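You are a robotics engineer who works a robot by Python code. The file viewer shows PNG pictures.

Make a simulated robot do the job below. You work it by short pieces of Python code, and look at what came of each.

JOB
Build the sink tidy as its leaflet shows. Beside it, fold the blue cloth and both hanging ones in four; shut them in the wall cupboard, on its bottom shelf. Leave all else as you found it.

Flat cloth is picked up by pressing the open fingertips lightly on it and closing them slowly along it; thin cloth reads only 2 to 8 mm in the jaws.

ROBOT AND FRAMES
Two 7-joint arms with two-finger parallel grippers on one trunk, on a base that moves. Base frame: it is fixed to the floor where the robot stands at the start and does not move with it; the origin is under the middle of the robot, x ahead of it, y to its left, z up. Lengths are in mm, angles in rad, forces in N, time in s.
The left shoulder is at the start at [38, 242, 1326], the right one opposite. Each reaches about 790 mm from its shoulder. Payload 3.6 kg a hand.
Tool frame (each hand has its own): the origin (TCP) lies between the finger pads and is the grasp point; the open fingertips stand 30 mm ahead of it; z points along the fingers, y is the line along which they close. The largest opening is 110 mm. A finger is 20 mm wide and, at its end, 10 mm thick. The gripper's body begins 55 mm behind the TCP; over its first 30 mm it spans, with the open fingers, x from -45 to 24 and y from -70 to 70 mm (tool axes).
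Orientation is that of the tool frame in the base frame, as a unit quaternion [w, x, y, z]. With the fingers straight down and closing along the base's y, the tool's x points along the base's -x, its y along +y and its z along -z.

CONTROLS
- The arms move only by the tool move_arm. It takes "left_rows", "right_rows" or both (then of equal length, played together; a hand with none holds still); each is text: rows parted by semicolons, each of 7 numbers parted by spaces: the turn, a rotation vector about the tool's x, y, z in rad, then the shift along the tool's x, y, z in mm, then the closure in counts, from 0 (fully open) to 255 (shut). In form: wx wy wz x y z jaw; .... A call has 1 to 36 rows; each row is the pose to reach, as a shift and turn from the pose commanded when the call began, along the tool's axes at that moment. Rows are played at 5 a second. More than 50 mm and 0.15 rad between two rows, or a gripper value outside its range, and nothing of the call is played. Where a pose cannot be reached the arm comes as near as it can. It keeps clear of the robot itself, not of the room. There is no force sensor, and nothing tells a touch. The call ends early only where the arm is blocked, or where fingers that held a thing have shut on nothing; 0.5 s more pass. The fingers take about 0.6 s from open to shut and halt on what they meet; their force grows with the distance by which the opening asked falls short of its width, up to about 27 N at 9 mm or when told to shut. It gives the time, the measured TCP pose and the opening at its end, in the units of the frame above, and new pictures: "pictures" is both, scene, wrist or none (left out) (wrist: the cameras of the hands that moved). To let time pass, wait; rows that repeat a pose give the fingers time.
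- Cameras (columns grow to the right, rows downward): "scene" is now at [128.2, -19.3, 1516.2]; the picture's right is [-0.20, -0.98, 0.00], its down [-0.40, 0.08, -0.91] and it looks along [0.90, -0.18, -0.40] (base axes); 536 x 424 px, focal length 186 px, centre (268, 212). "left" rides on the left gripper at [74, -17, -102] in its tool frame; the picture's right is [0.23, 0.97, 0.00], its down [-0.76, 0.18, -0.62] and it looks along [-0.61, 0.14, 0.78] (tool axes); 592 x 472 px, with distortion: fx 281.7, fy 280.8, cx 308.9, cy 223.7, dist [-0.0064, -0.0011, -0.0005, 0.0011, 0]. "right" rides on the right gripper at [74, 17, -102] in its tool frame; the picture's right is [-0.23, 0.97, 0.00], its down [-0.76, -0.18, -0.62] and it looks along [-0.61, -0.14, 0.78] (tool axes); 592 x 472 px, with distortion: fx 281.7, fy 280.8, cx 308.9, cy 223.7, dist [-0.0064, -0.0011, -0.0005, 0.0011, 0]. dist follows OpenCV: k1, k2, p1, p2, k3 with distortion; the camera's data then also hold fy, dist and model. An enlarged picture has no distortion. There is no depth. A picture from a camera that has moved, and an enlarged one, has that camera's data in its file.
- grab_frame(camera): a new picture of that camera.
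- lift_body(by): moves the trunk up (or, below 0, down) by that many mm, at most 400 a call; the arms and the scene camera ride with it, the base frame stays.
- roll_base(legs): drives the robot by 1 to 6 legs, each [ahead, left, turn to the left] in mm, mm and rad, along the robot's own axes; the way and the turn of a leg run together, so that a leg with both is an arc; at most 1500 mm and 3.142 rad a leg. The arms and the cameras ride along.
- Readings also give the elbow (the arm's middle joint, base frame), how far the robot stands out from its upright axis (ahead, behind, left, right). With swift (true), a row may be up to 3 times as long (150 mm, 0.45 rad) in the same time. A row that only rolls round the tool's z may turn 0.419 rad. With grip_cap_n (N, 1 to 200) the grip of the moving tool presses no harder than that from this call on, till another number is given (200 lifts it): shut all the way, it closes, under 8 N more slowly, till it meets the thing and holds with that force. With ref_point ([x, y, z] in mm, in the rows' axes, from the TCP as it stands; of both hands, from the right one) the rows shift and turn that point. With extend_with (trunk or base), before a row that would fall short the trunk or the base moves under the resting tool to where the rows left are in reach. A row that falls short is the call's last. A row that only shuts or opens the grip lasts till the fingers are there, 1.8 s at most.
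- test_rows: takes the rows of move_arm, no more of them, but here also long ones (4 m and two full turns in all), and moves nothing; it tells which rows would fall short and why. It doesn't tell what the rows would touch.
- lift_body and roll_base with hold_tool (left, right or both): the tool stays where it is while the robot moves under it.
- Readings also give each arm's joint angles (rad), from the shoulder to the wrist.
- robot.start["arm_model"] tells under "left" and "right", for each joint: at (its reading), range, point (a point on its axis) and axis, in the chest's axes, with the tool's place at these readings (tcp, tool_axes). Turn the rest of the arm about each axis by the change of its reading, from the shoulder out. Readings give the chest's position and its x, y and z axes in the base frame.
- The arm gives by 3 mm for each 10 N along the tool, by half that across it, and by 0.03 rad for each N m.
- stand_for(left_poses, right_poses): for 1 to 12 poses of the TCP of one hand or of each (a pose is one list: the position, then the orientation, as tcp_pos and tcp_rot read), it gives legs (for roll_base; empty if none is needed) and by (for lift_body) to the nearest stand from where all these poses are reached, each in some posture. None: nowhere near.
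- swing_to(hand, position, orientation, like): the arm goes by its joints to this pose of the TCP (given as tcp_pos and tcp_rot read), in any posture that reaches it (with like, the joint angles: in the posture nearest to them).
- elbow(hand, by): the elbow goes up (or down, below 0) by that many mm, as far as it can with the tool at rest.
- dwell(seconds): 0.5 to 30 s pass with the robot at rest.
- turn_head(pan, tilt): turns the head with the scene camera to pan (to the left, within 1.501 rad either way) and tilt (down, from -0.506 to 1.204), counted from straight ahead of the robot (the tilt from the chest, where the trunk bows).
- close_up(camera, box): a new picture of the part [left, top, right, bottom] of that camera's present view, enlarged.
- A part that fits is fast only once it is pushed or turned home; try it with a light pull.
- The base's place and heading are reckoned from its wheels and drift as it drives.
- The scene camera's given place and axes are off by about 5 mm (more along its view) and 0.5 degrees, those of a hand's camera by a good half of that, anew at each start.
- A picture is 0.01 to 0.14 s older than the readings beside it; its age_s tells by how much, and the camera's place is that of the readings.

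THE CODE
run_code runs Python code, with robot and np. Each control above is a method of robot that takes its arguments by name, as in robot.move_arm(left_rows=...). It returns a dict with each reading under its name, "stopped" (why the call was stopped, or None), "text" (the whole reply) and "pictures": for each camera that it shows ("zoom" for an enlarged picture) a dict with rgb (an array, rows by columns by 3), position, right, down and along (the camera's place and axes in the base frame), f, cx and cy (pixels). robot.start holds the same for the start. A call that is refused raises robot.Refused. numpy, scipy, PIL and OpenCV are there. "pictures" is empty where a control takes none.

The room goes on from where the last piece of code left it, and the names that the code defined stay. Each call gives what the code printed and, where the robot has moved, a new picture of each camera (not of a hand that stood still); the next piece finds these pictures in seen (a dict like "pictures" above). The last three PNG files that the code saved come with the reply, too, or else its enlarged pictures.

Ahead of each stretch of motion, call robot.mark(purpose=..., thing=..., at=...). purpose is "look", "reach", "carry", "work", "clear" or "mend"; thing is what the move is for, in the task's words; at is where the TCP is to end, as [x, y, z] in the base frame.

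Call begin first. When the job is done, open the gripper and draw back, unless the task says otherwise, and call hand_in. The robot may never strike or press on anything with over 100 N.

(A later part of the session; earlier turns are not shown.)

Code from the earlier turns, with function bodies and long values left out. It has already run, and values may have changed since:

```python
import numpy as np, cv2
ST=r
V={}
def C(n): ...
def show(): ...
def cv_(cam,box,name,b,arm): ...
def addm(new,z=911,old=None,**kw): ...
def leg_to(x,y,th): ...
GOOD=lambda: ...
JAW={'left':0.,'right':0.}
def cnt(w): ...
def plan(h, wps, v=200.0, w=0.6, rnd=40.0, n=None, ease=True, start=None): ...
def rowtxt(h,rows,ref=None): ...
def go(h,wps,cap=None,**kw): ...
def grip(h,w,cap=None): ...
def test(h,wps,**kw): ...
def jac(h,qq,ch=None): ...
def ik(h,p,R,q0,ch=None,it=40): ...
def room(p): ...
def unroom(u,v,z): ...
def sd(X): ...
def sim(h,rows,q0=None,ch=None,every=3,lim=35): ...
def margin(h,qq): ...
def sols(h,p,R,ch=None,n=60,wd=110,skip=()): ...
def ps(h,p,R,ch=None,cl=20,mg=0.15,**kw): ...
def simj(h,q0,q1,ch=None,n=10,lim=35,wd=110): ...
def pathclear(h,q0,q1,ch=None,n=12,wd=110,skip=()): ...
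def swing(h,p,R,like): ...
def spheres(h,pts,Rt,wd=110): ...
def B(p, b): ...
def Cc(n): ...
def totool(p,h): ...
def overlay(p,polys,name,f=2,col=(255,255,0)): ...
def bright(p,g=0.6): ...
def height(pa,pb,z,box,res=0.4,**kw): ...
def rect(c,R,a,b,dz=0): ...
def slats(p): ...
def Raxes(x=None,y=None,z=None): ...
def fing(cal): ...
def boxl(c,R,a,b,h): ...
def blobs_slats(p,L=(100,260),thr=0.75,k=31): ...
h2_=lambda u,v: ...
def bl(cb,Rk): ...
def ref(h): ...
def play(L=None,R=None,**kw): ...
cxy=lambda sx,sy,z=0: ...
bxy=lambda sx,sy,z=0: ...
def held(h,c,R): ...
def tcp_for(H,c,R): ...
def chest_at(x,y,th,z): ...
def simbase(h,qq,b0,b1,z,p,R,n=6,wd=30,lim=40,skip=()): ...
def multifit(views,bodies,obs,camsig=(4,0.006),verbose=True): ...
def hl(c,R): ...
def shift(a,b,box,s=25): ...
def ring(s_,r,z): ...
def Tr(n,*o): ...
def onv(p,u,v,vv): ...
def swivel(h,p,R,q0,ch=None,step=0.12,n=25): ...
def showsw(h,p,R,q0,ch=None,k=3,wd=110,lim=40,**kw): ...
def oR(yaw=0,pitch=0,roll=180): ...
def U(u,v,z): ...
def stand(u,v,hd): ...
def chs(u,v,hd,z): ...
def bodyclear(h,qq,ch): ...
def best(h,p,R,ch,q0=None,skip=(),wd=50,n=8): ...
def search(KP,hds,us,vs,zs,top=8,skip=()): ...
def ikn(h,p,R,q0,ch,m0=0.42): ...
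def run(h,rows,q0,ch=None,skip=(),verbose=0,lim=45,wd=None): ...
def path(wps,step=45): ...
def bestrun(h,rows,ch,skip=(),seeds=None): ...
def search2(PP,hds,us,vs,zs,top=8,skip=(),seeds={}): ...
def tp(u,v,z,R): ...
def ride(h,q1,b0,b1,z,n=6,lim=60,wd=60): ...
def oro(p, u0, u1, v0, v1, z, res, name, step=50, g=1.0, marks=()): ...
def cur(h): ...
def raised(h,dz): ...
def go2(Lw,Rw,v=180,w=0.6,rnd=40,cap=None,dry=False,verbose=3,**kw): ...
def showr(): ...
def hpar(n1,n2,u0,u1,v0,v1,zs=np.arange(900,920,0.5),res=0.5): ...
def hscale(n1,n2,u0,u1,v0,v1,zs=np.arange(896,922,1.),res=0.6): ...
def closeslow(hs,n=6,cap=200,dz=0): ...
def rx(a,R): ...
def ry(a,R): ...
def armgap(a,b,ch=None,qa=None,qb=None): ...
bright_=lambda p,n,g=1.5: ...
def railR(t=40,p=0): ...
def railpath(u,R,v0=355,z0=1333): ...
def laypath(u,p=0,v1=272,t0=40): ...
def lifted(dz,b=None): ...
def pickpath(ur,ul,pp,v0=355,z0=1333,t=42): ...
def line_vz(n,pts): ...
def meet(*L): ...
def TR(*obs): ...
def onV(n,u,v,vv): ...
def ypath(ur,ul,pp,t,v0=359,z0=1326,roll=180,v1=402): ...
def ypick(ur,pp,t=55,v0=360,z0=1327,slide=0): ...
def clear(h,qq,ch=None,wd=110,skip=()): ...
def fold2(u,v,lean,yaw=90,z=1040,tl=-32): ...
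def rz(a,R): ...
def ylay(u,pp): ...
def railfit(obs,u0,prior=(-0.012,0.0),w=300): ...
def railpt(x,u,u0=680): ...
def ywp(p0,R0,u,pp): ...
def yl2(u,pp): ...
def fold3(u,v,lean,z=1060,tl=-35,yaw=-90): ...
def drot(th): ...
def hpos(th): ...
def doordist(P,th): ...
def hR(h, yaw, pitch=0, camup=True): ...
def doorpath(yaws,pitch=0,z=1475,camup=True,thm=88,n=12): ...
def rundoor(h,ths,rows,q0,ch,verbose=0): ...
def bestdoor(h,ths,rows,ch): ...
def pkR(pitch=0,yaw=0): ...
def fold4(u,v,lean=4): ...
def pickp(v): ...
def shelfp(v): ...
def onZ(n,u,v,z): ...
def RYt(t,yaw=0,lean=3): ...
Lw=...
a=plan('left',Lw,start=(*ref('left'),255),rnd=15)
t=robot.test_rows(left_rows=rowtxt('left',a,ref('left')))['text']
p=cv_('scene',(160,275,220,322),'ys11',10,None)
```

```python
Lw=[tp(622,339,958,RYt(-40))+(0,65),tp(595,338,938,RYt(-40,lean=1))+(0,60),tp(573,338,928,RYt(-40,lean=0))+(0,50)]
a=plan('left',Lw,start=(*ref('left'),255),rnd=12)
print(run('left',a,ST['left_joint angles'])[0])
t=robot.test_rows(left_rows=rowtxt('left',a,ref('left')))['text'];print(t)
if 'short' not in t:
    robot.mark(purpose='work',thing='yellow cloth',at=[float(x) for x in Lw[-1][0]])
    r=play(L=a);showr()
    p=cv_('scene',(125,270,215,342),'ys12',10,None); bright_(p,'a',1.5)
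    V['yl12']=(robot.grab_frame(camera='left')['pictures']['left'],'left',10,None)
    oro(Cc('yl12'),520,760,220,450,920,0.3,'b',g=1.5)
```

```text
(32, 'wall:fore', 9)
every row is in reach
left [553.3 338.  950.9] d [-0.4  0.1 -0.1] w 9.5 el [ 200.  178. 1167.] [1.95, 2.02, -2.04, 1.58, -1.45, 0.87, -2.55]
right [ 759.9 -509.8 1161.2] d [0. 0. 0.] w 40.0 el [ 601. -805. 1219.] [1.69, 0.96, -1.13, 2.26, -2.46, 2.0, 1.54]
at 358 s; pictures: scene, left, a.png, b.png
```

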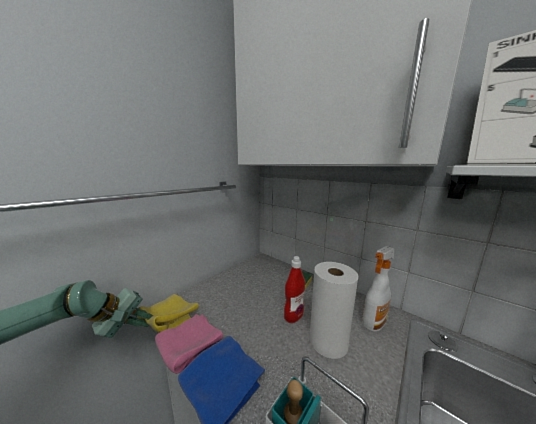

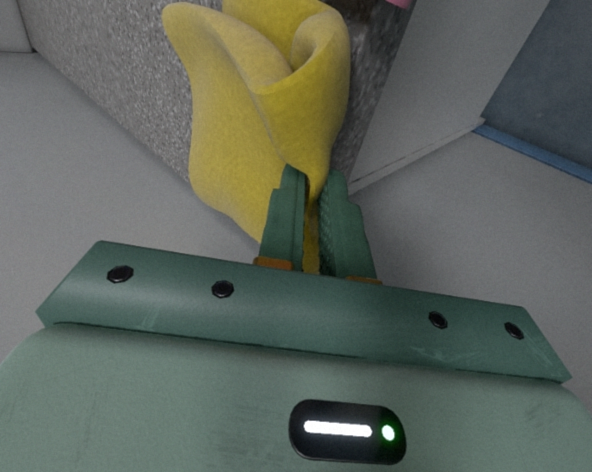

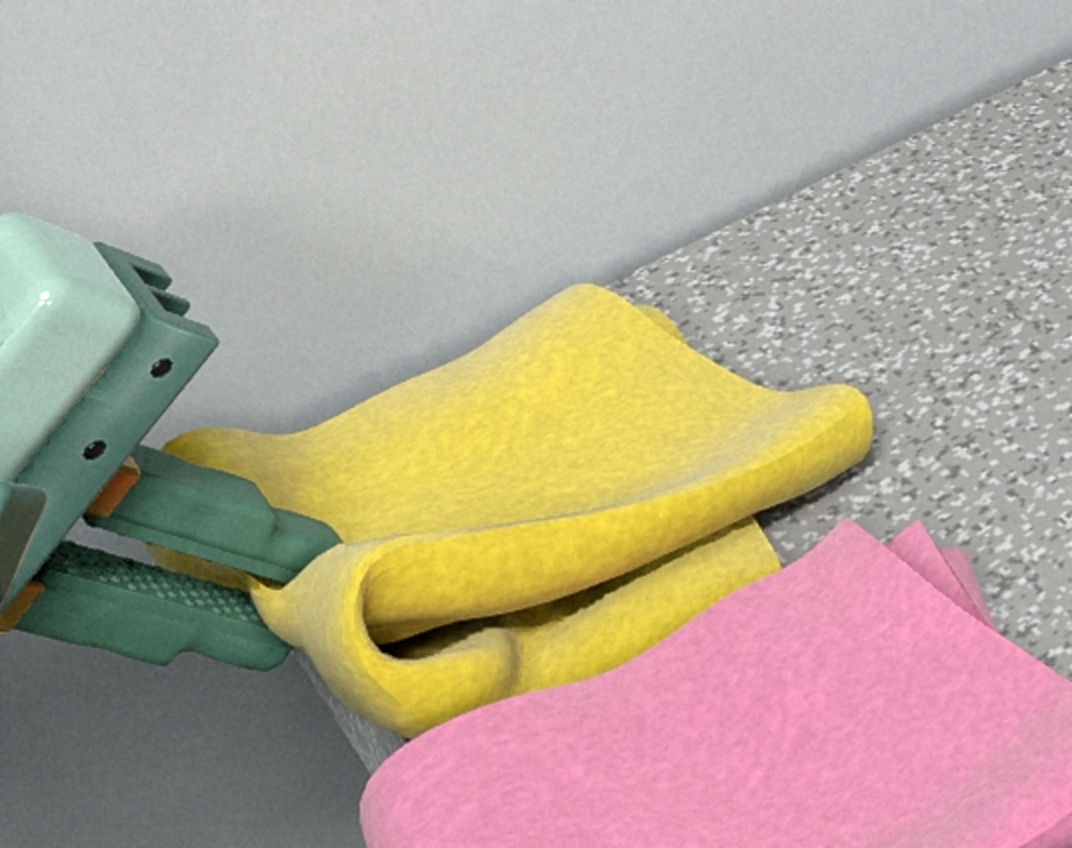

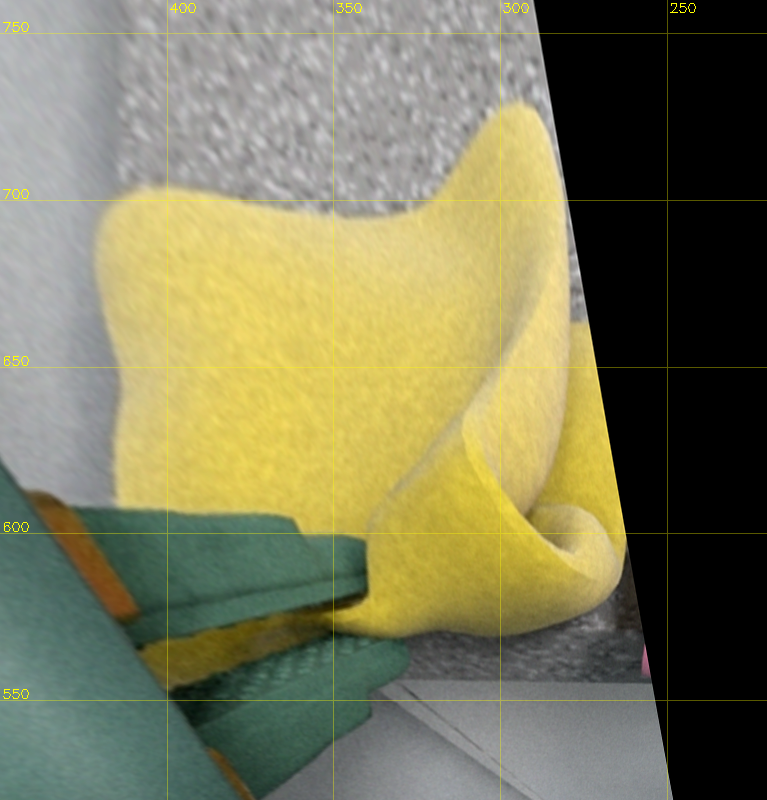

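```python
p_,R_=ref('left');z_=R_.apply([0,0,1])
Lw=[(p_+U(-2,0,0),R_,32,20),(p_-45*z_,R_,40,80),tp(575,325,1010,RYt(-22,lean=6))+(40,90)]
a=plan('left',Lw,start=(p_,R_,255),rnd=12)
print(run('left',a,ST['left_joint angles'])[0])
t=robot.test_rows(left_rows=rowtxt('left',a,ref('left')))['text'];print(t)
if 'short' not in t:
    robot.mark(purpose='clear',thing='yellow cloth',at=[float(x) for x in Lw[-1][0]])
    r=play(L=a);showr()
    p=cv_('scene',(125,270,215,342),'ys13',10,None); bright_(p,'a',1.5)
    V['yl13']=(robot.grab_frame(camera='left')['pictures']['left'],'left',10,None)
    oro(Cc('yl13'),520,760,220,450,920,0.3,'b',g=1.5)
```

```text
(32, 'wall:fore', 0)
every row is in reach
left [ 563.6  322.2 1037.7] d [-0.2  0.4  0. ] w 40.5 el [ 225.  191. 1218.] [1.6, 1.92, -1.49, 1.72, -1.91, 1.36, -2.23]
right [ 760.  -509.5 1161.2] d [0. 0. 0.] w 40.0 el [ 601. -805. 1219.] [1.7, 0.96, -1.13, 2.26, -2.46, 2.0, 1.54]
at 361 s; pictures: scene, left, a.png, b.png
```

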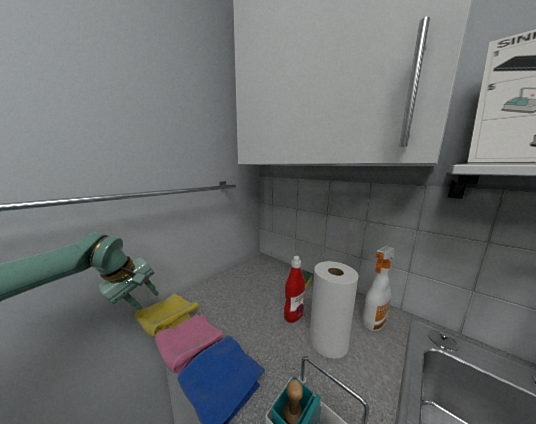

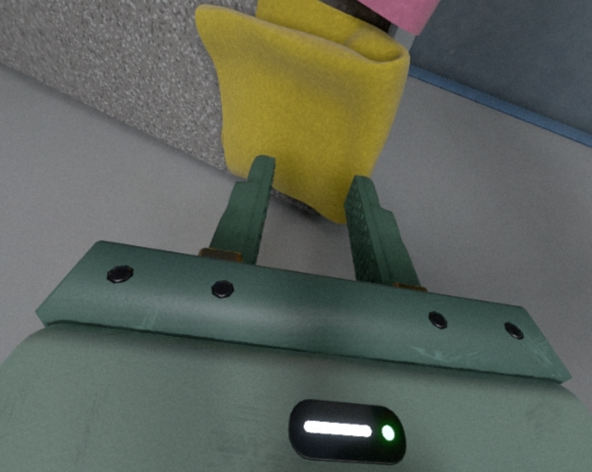

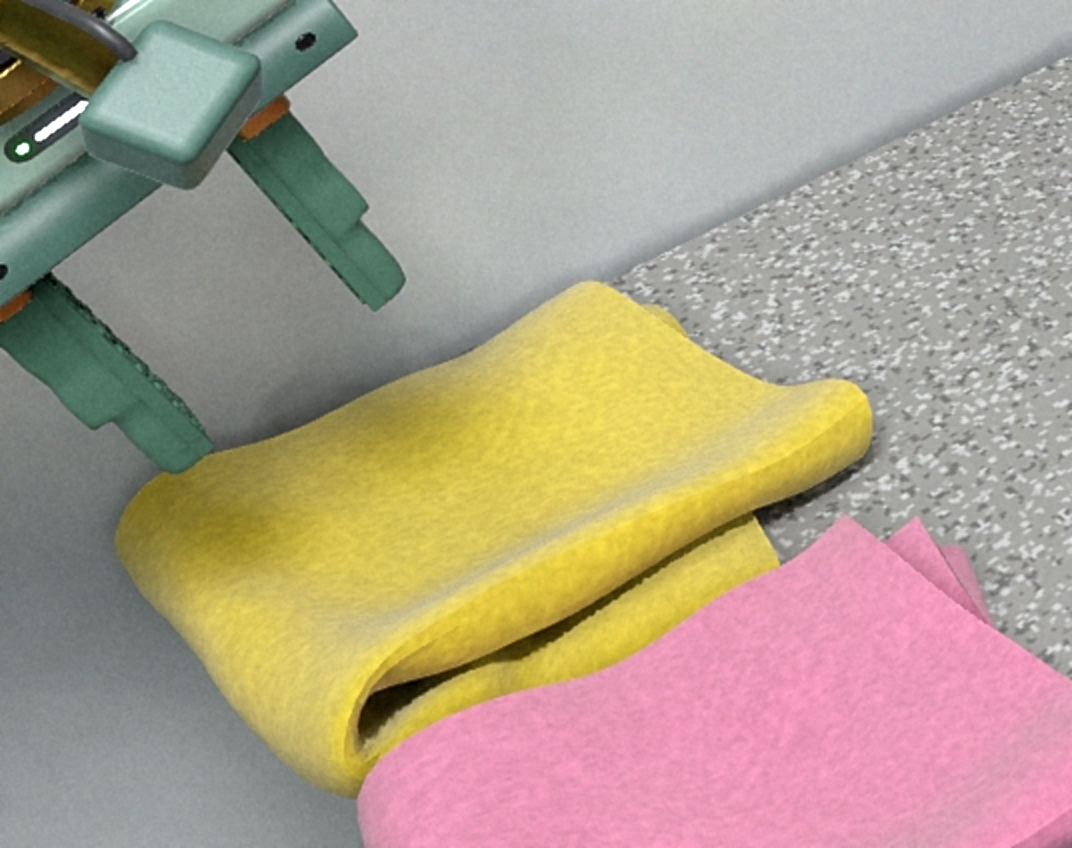

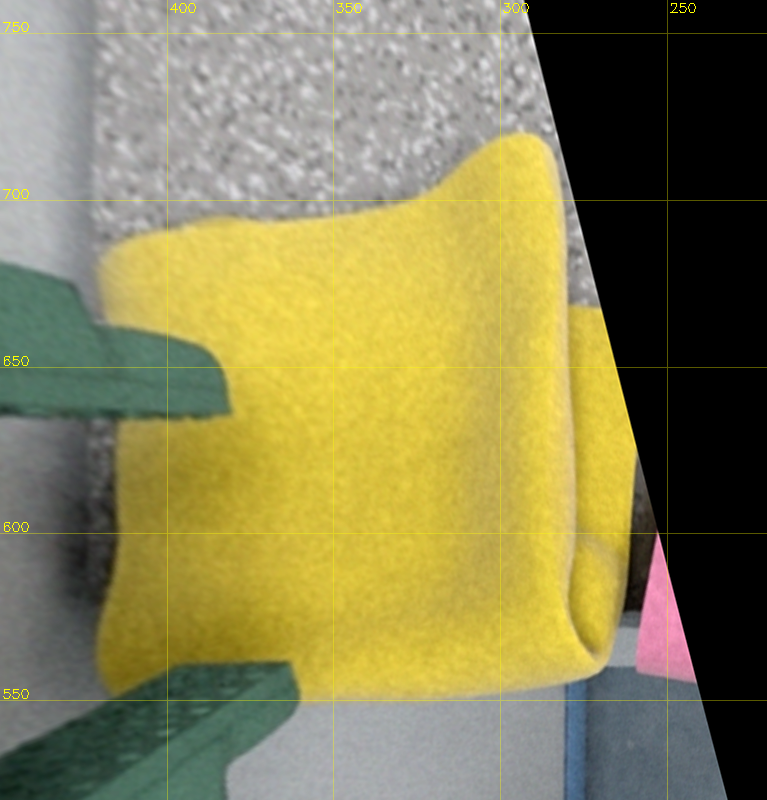

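```python
p=cv_('left',(170,0,450,230),'yl14',10,None); bright_(p,'a',1.5)
p=cv_('scene',(160,285,210,325),'ys14',10,None); bright_(p,'b',1.5)
```

```text
at 361 s; pictures: a.png, b.png
```

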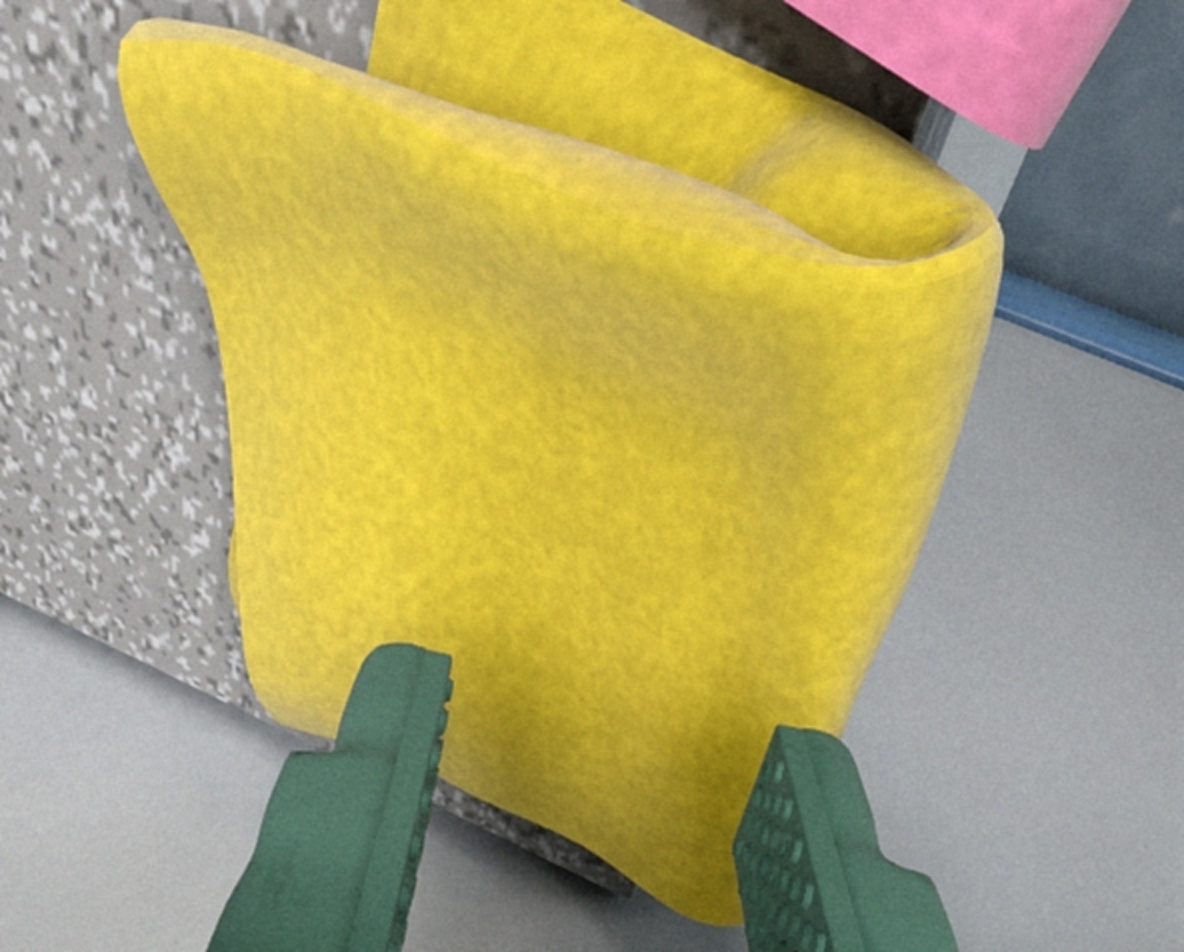

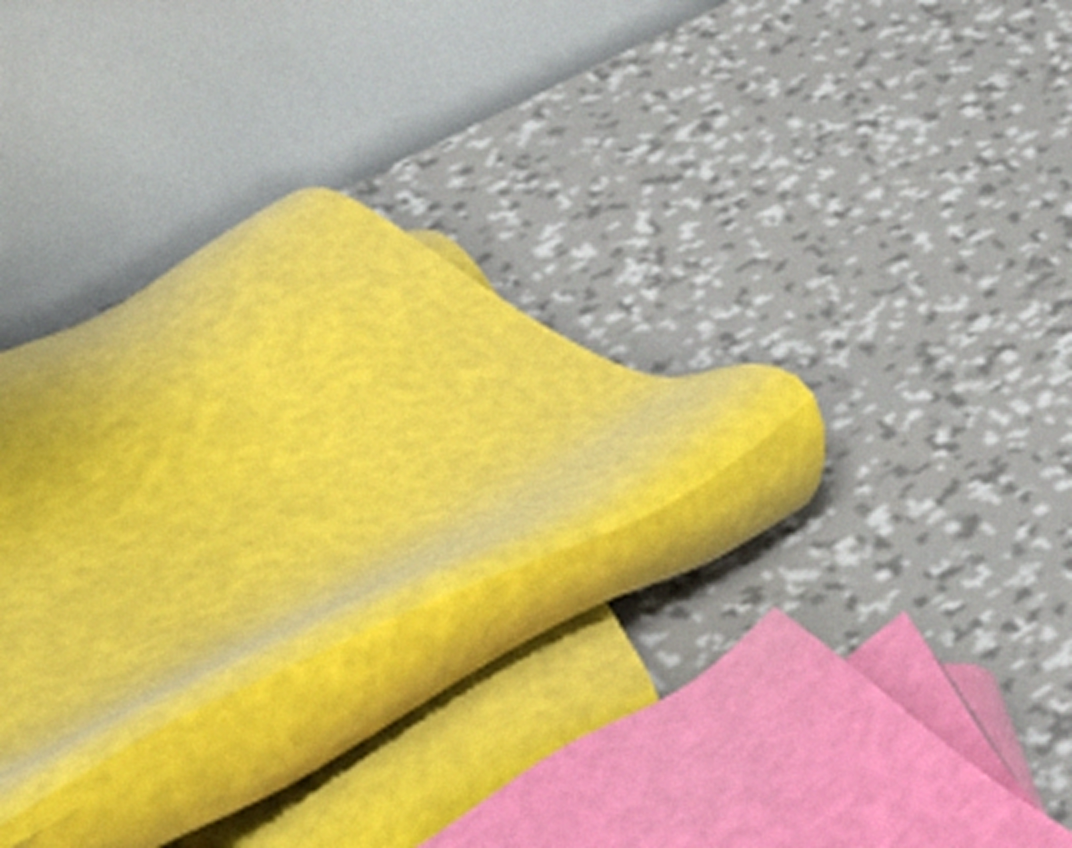

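```python
print('tube end top',TR(('ys14',810,392),('yl14',125,40)))
print('hump',TR(('ys14',315,188),('yl14',275,715)))
print('small',TR(('ys14',450,240),('yl14',230,575)))
print('notch',TR(('ys14',660,378),('yl14',205,275)))
print('spine fold-side',TR(('ys13',350,765),('yl14',995,225)))
print('bottom end',onZ('yl14',372,60,916),onZ('ys14',610,605,916),onZ('ys14',655,695,916))
print('edge',onZ('yl14',912,140,909),onZ('yl14',632,890,909))
```

```text
tube end top (array([713. , 286.9, 928.7]), array([1.7, 1.7]))
hump (array([691.2, 431.8, 907.4]), array([2.6, 2.6]))
small (array([699.1, 390. , 914.7]), array([1., 1.]))
notch (array([705. , 324.2, 916.7]), array([1.3, 1.3]))
spine fold-side (array([561.8, 268. , 927.5]), array([2.3, 2.3]))
bottom end [670.  278.6 916. ] [675.5 283.  916. ] [671.  259.9 916. ]
edge [578.  264.5 909. ] [580.4 430.7 909. ]
at 361 s; pictures: none, as the robot has not moved
```

```python
RT=railR(5,0)
Lw=[tp(705,292,985,RT)+(48,)]
a=plan('left',Lw,start=(*ref('left'),JAW['left']),v=130,w=0.68)
print(len(a),run('left',a,ST['left_joint angles'],verbose=4)[0])
t=robot.test_rows(left_rows=rowtxt('left',a,ref('left')))['text'];print(t)
if 'short' not in t:
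    robot.mark(purpose='mend',thing='yellow cloth',at=[float(x) for x in Lw[-1][0]])
    r=play(L=a);showr()
    V['yl15']=(robot.grab_frame(camera='left')['pictures']['left'],'left',10,None)
    oro(Cc('yl15'),540,760,220,450,916,0.3,'b',g=1.5)
    p=cv_('left',(100,30,400,270),'yl16',10,None); bright_(p,'a',1.6)
```

```text
l 0 [ 567.  321. 1037.] el [ 229.  192. 1218.] [1.59, 1.91, -1.48, 1.72, -1.93, 1.37, -2.19] {}
l 4 [ 611.  311. 1030.] el [ 283.  206. 1213.] [1.57, 1.73, -1.45, 1.67, -2.13, 1.52, -1.61] {}
l 8 [ 658.  300. 1022.] el [ 353.  209. 1205.] [1.57, 1.5, -1.43, 1.49, -2.27, 1.75, -1.15] {}
l 12 [ 702.  290. 1015.] el [ 422.  197. 1198.] [1.59, 1.28, -1.42, 1.21, -2.33, 1.92, -0.82] {}
l 13 [ 705.  289. 1015.] el [ 426.  195. 1198.] [1.59, 1.26, -1.42, 1.19, -2.33, 1.93, -0.8] {}
14 (52, 'wall:body', 5)
every row is in reach
left [ 705.   289.2 1014.9] d [-0.  -0.2  0. ] w 47.7 el [ 426.  196. 1198.] [1.61, 1.26, -1.44, 1.19, -2.32, 1.93, -0.79]
right [ 760.  -509.6 1161.3] d [0. 0. 0.] w 40.0 el [ 601. -805. 1218.] [1.7, 0.96, -1.13, 2.26, -2.45, 2.0, 1.54]
at 364 s; pictures: scene, left, b.png, a.png
```

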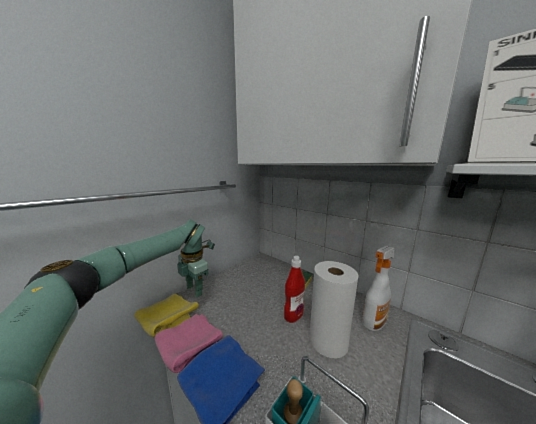

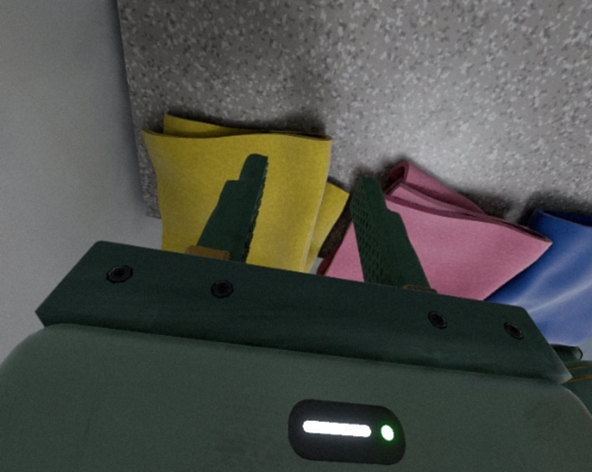

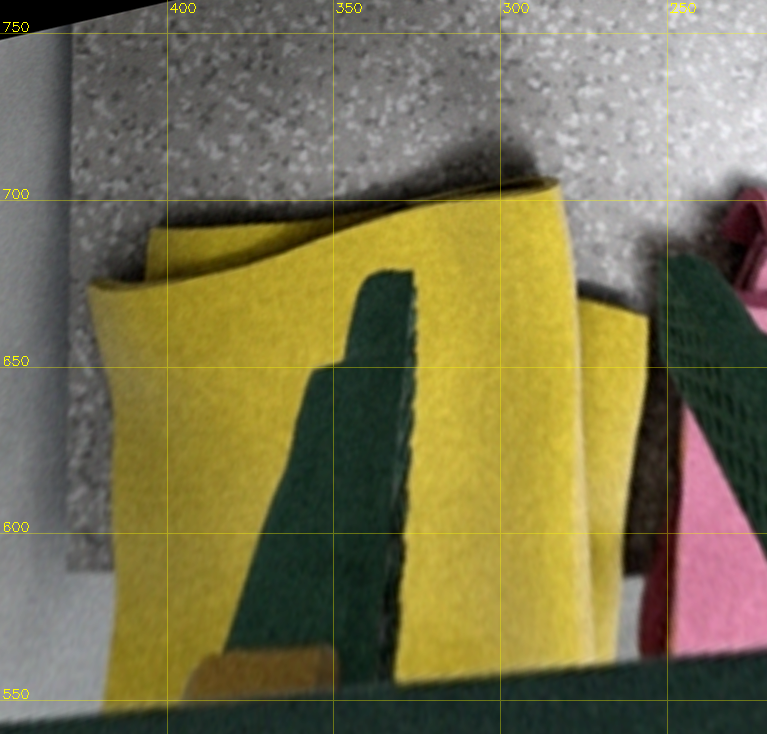

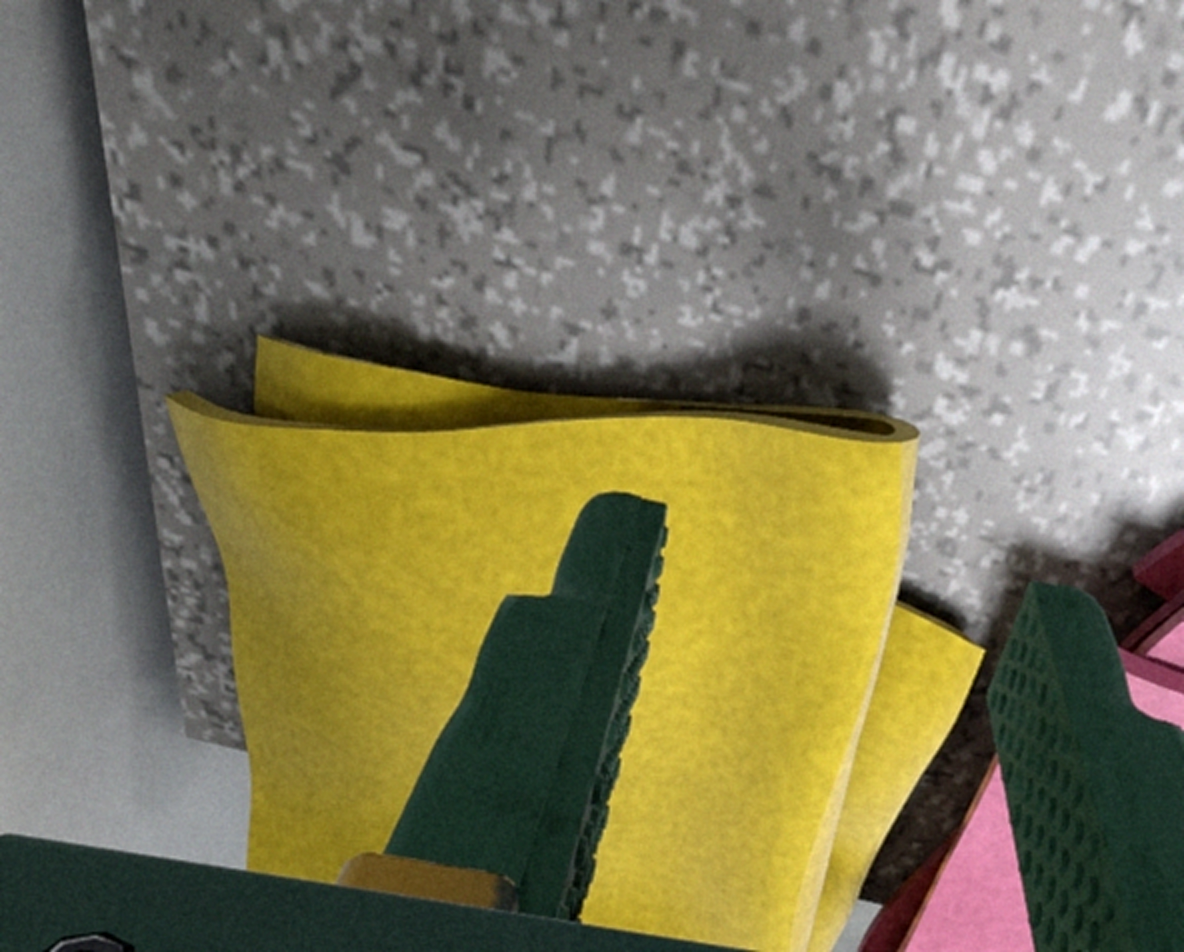

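```python
RT2=rz(4,railR(2,0))
Lw=[tp(694,294,940,RT2)+(46,90),tp(694,294,916,RT2)+(46,30)]
robot.mark(purpose='mend',thing='yellow cloth',at=[float(x) for x in Lw[-1][0]])
r=go('left',Lw,rnd=8);showr()
```

```text
left [693.9 292.8 947.2] d [-0.2 -0.1  1.2] w 47.7 el [ 422.  195. 1177.] [1.41, 1.27, -1.4, 1.15, -2.17, 1.72, -0.67]
right [ 759.8 -510.  1161.3] d [0. 0. 0.] w 40.0 el [ 601. -805. 1218.] [1.7, 0.96, -1.13, 2.26, -2.45, 2.0, 1.54]
at 366 s; pictures: scene, left
```

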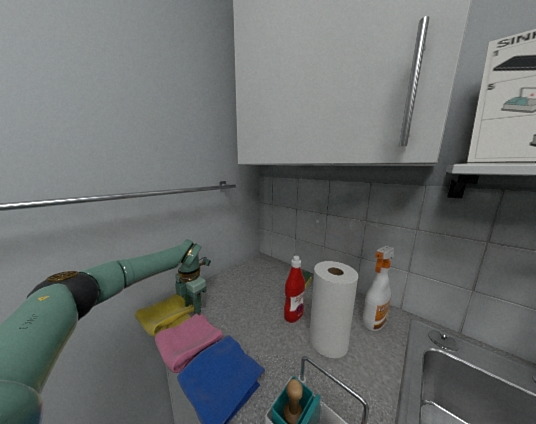

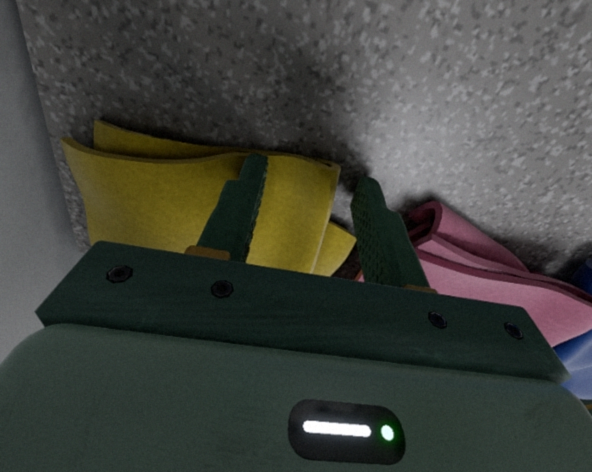

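```python
r=closeslow(['left'],n=4,dz=-1);showr()
```

```text
off left [ 1.2 -1.2  4.1] 0.002
left [695.4 291.8 949.1] d [ 1.2 -1.2  4.1] w 8.4 el [ 423.  195. 1177.] [1.42, 1.26, -1.4, 1.14, -2.17, 1.73, -0.67]
right [ 759.5 -510.9 1161.3] d [0. 0. 0.] w 40.0 el [ 601. -805. 1218.] [1.7, 0.96, -1.13, 2.26, -2.45, 2.0, 1.54]
at 373 s; pictures: scene, left
```

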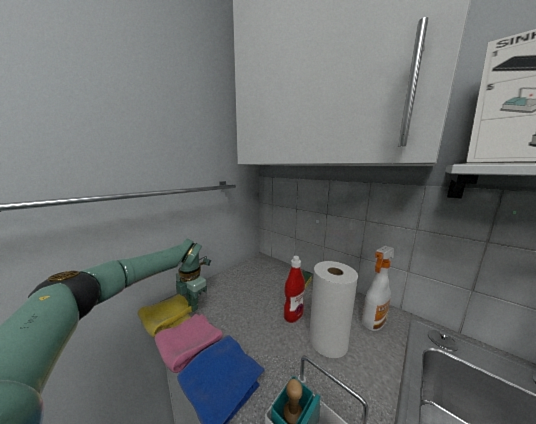

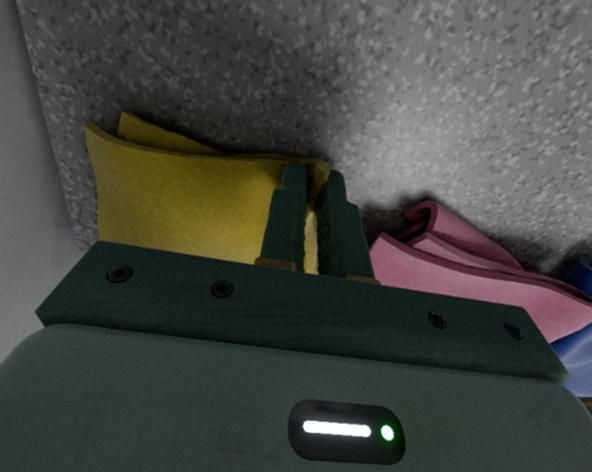

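```python
V['yl17']=(robot.grab_frame(camera='left')['pictures']['left'],'left',10,None)
oro(Cc('yl17'),540,760,220,450,920,0.3,'b',g=1.7)
p=cv_('scene',(125,270,215,342),'ys17',10,None); bright_(p,'a',1.5)
```

```text
at 373 s; pictures: b.png, a.png
```

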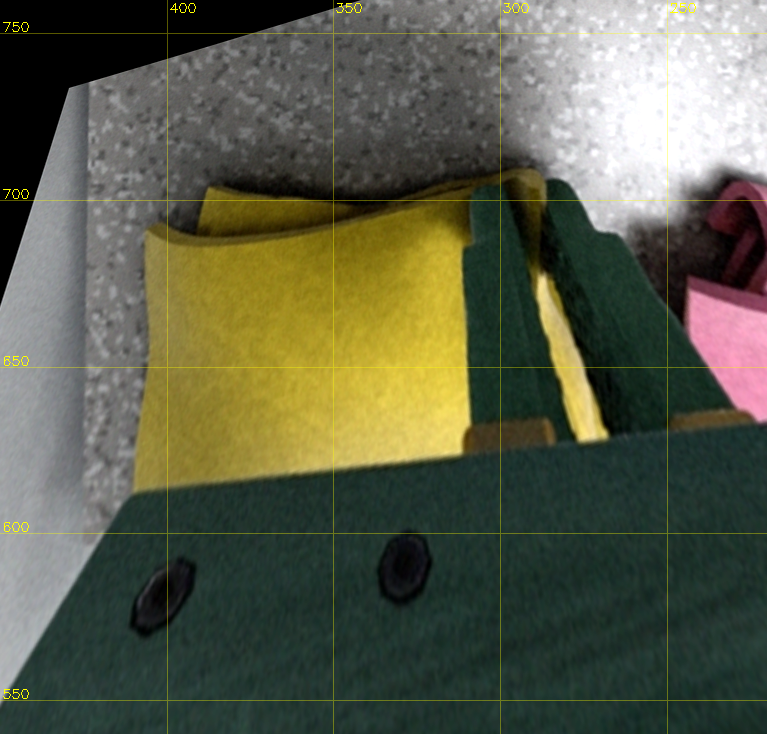

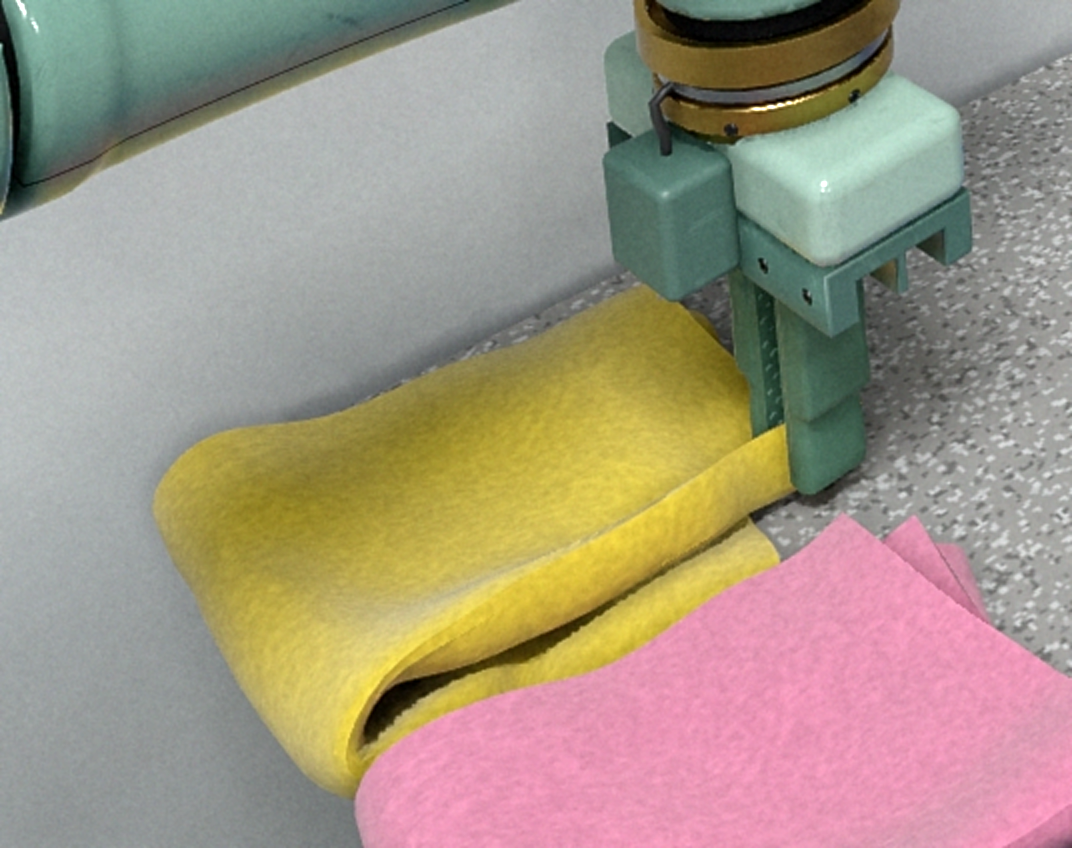

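```python
Lw=[tp(691,293,936,RT2)+(0,50),tp(663,288,938,RT2)+(0,45),tp(661,287,930,RT2)+(0,30)]
robot.mark(purpose='mend',thing='yellow cloth',at=[float(x) for x in Lw[-1][0]])
r=go('left',Lw,rnd=8);showr()
V['yl18']=(robot.grab_frame(camera='left')['pictures']['left'],'left',10,None)
oro(Cc('yl18'),540,760,220,450,920,0.3,'b',g=1.7)
p=cv_('scene',(125,270,215,342),'ys18',10,None); bright_(p,'a',1.5)
```

```text
left [661.1 285.7 960.2] d [ 0.  -0.3  0.2] w 5.5 el [ 383.  205. 1187.] [1.4, 1.4, -1.4, 1.34, -2.16, 1.73, -0.61]
right [ 760.  -509.7 1161.2] d [0. 0. 0.] w 40.0 el [ 601. -805. 1218.] [1.7, 0.96, -1.13, 2.26, -2.45, 2.0, 1.54]
at 375 s; pictures: scene, left, b.png, a.png
```

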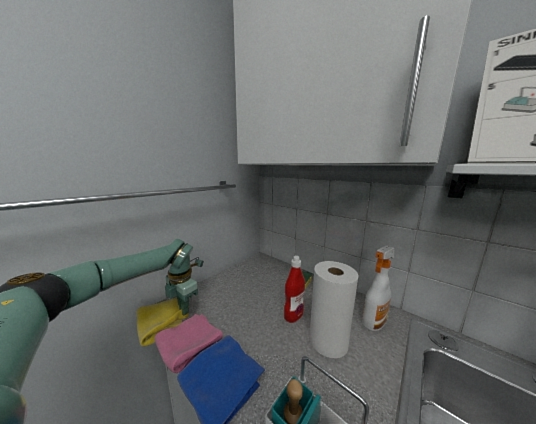

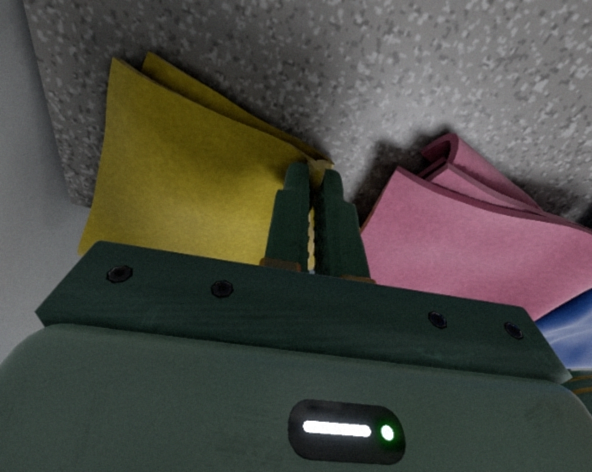

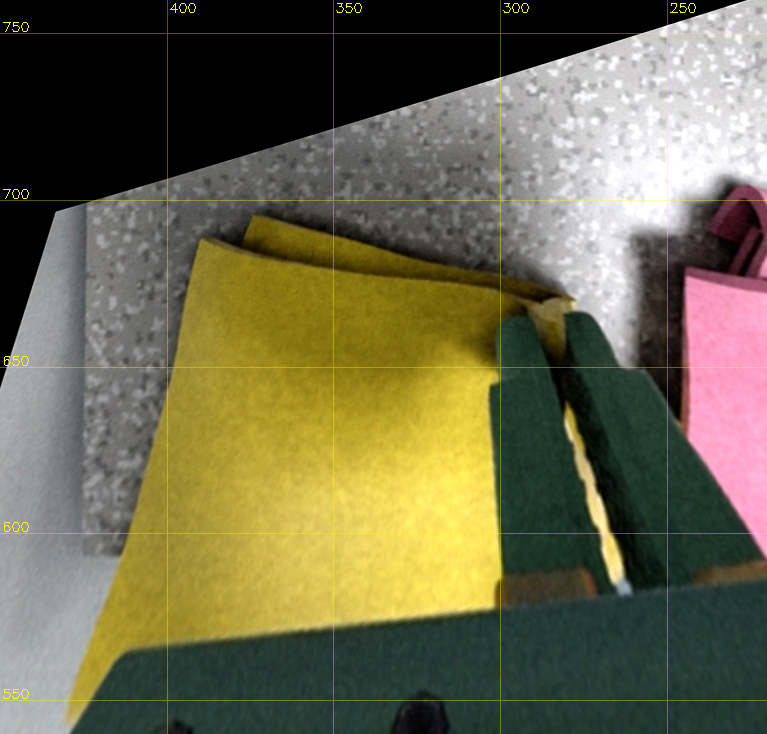

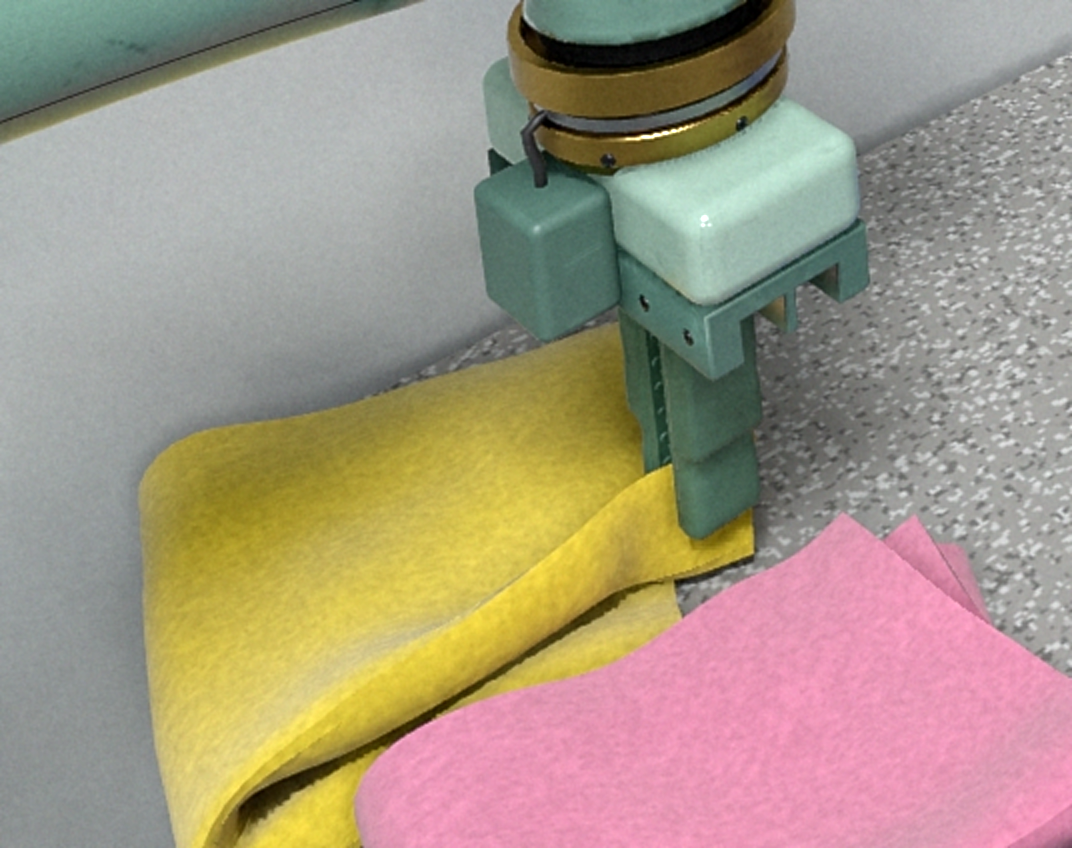

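```python
p=cv_('scene',(120,285,210,357),'ys19',10,None); bright_(p,'a',1.5)
print('bottom end',onZ('ys18',676,585,916),onZ('ys18',682,615,916))
print('top end',onZ('ys18',753,555,920))
oro(Cc('ys19'),500,740,220,450,920,0.3,'b',g=1.5)
oro(Cc('ys13'),500,740,220,450,920,0.3,'c',g=1.5)
```

```text
bottom end [648.3 273.2 916. ] [644.5 261.7 916. ]
top end [665.8 262.8 920. ]
at 375 s; pictures: a.png, b.png, c.png
```

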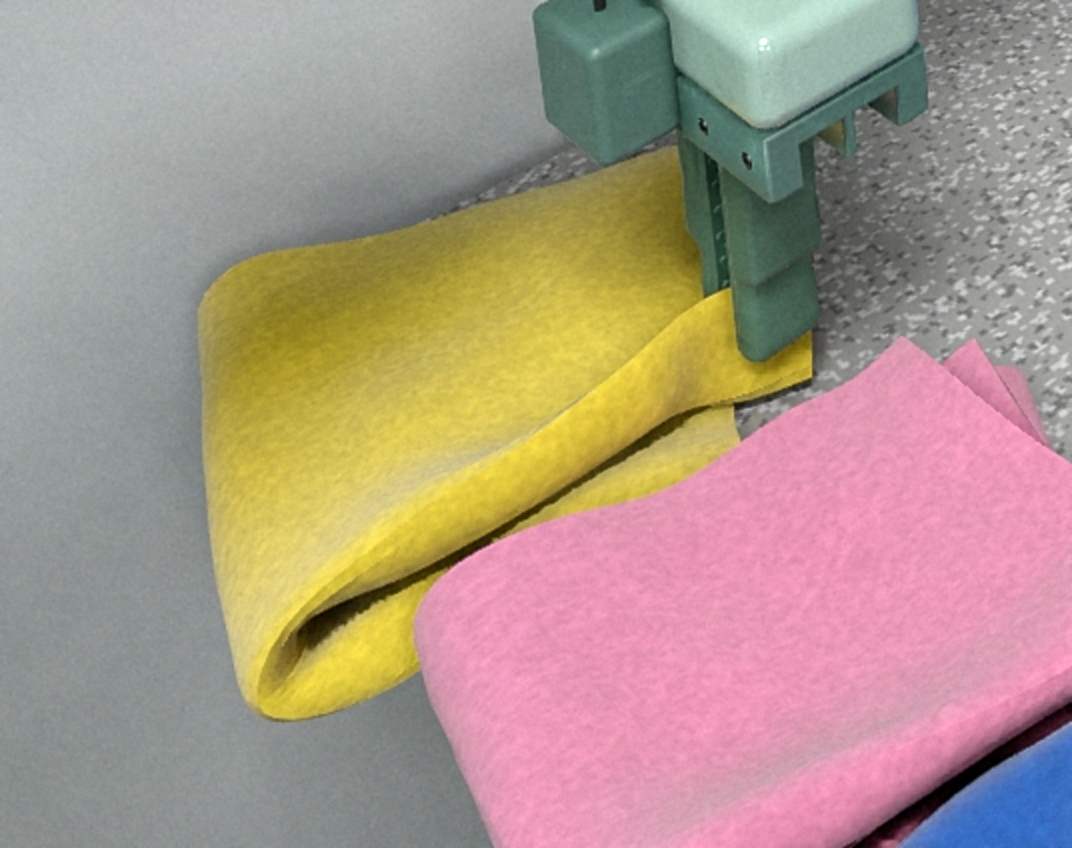

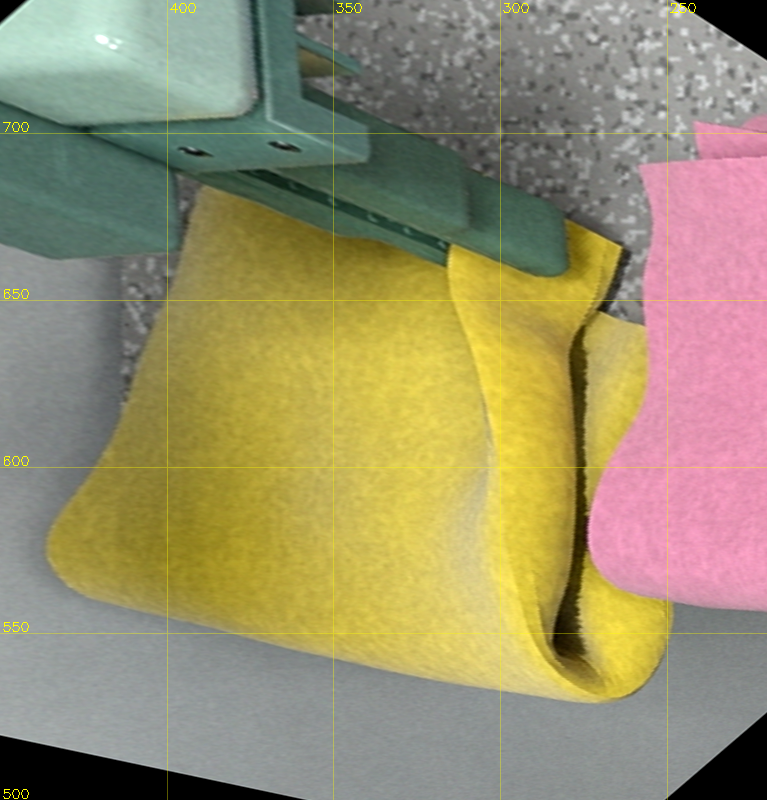

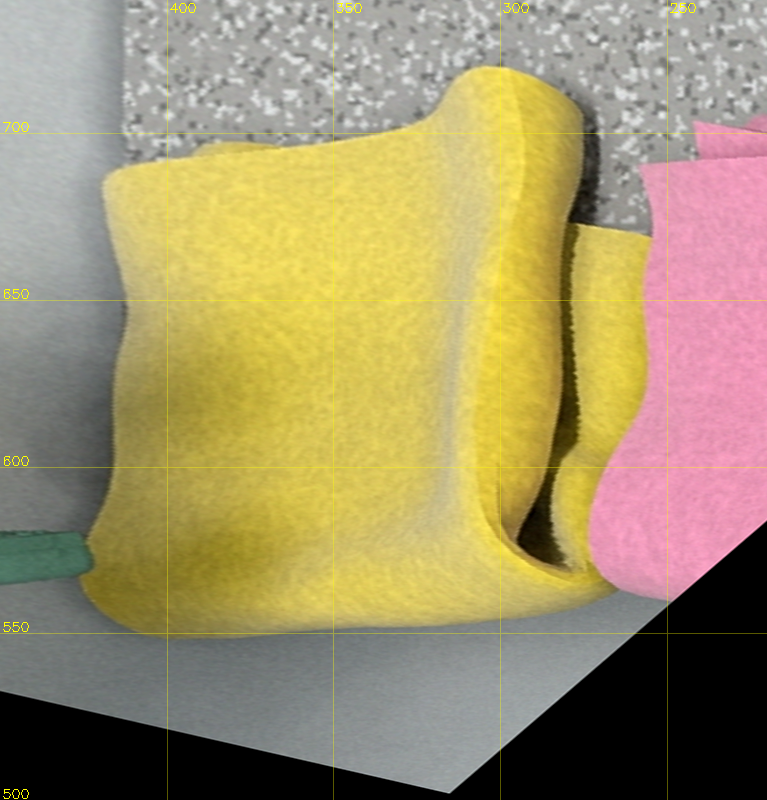

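```python
p=cv_('scene',(370,0,480,175),'d1',10,None); bright_(p,'a',1.2)
p=cv_('scene',(215,110,295,190),'d2',10,None); bright_(p,'b',1.4)
p=cv_('scene',(385,115,455,175),'d3',10,None); bright_(p,'c',1.2)
print(room(np.array(p['position'])))
```

```text
[ 432.8 -280.1 1412.3]
at 375 s; pictures: a.png, b.png, c.png
```

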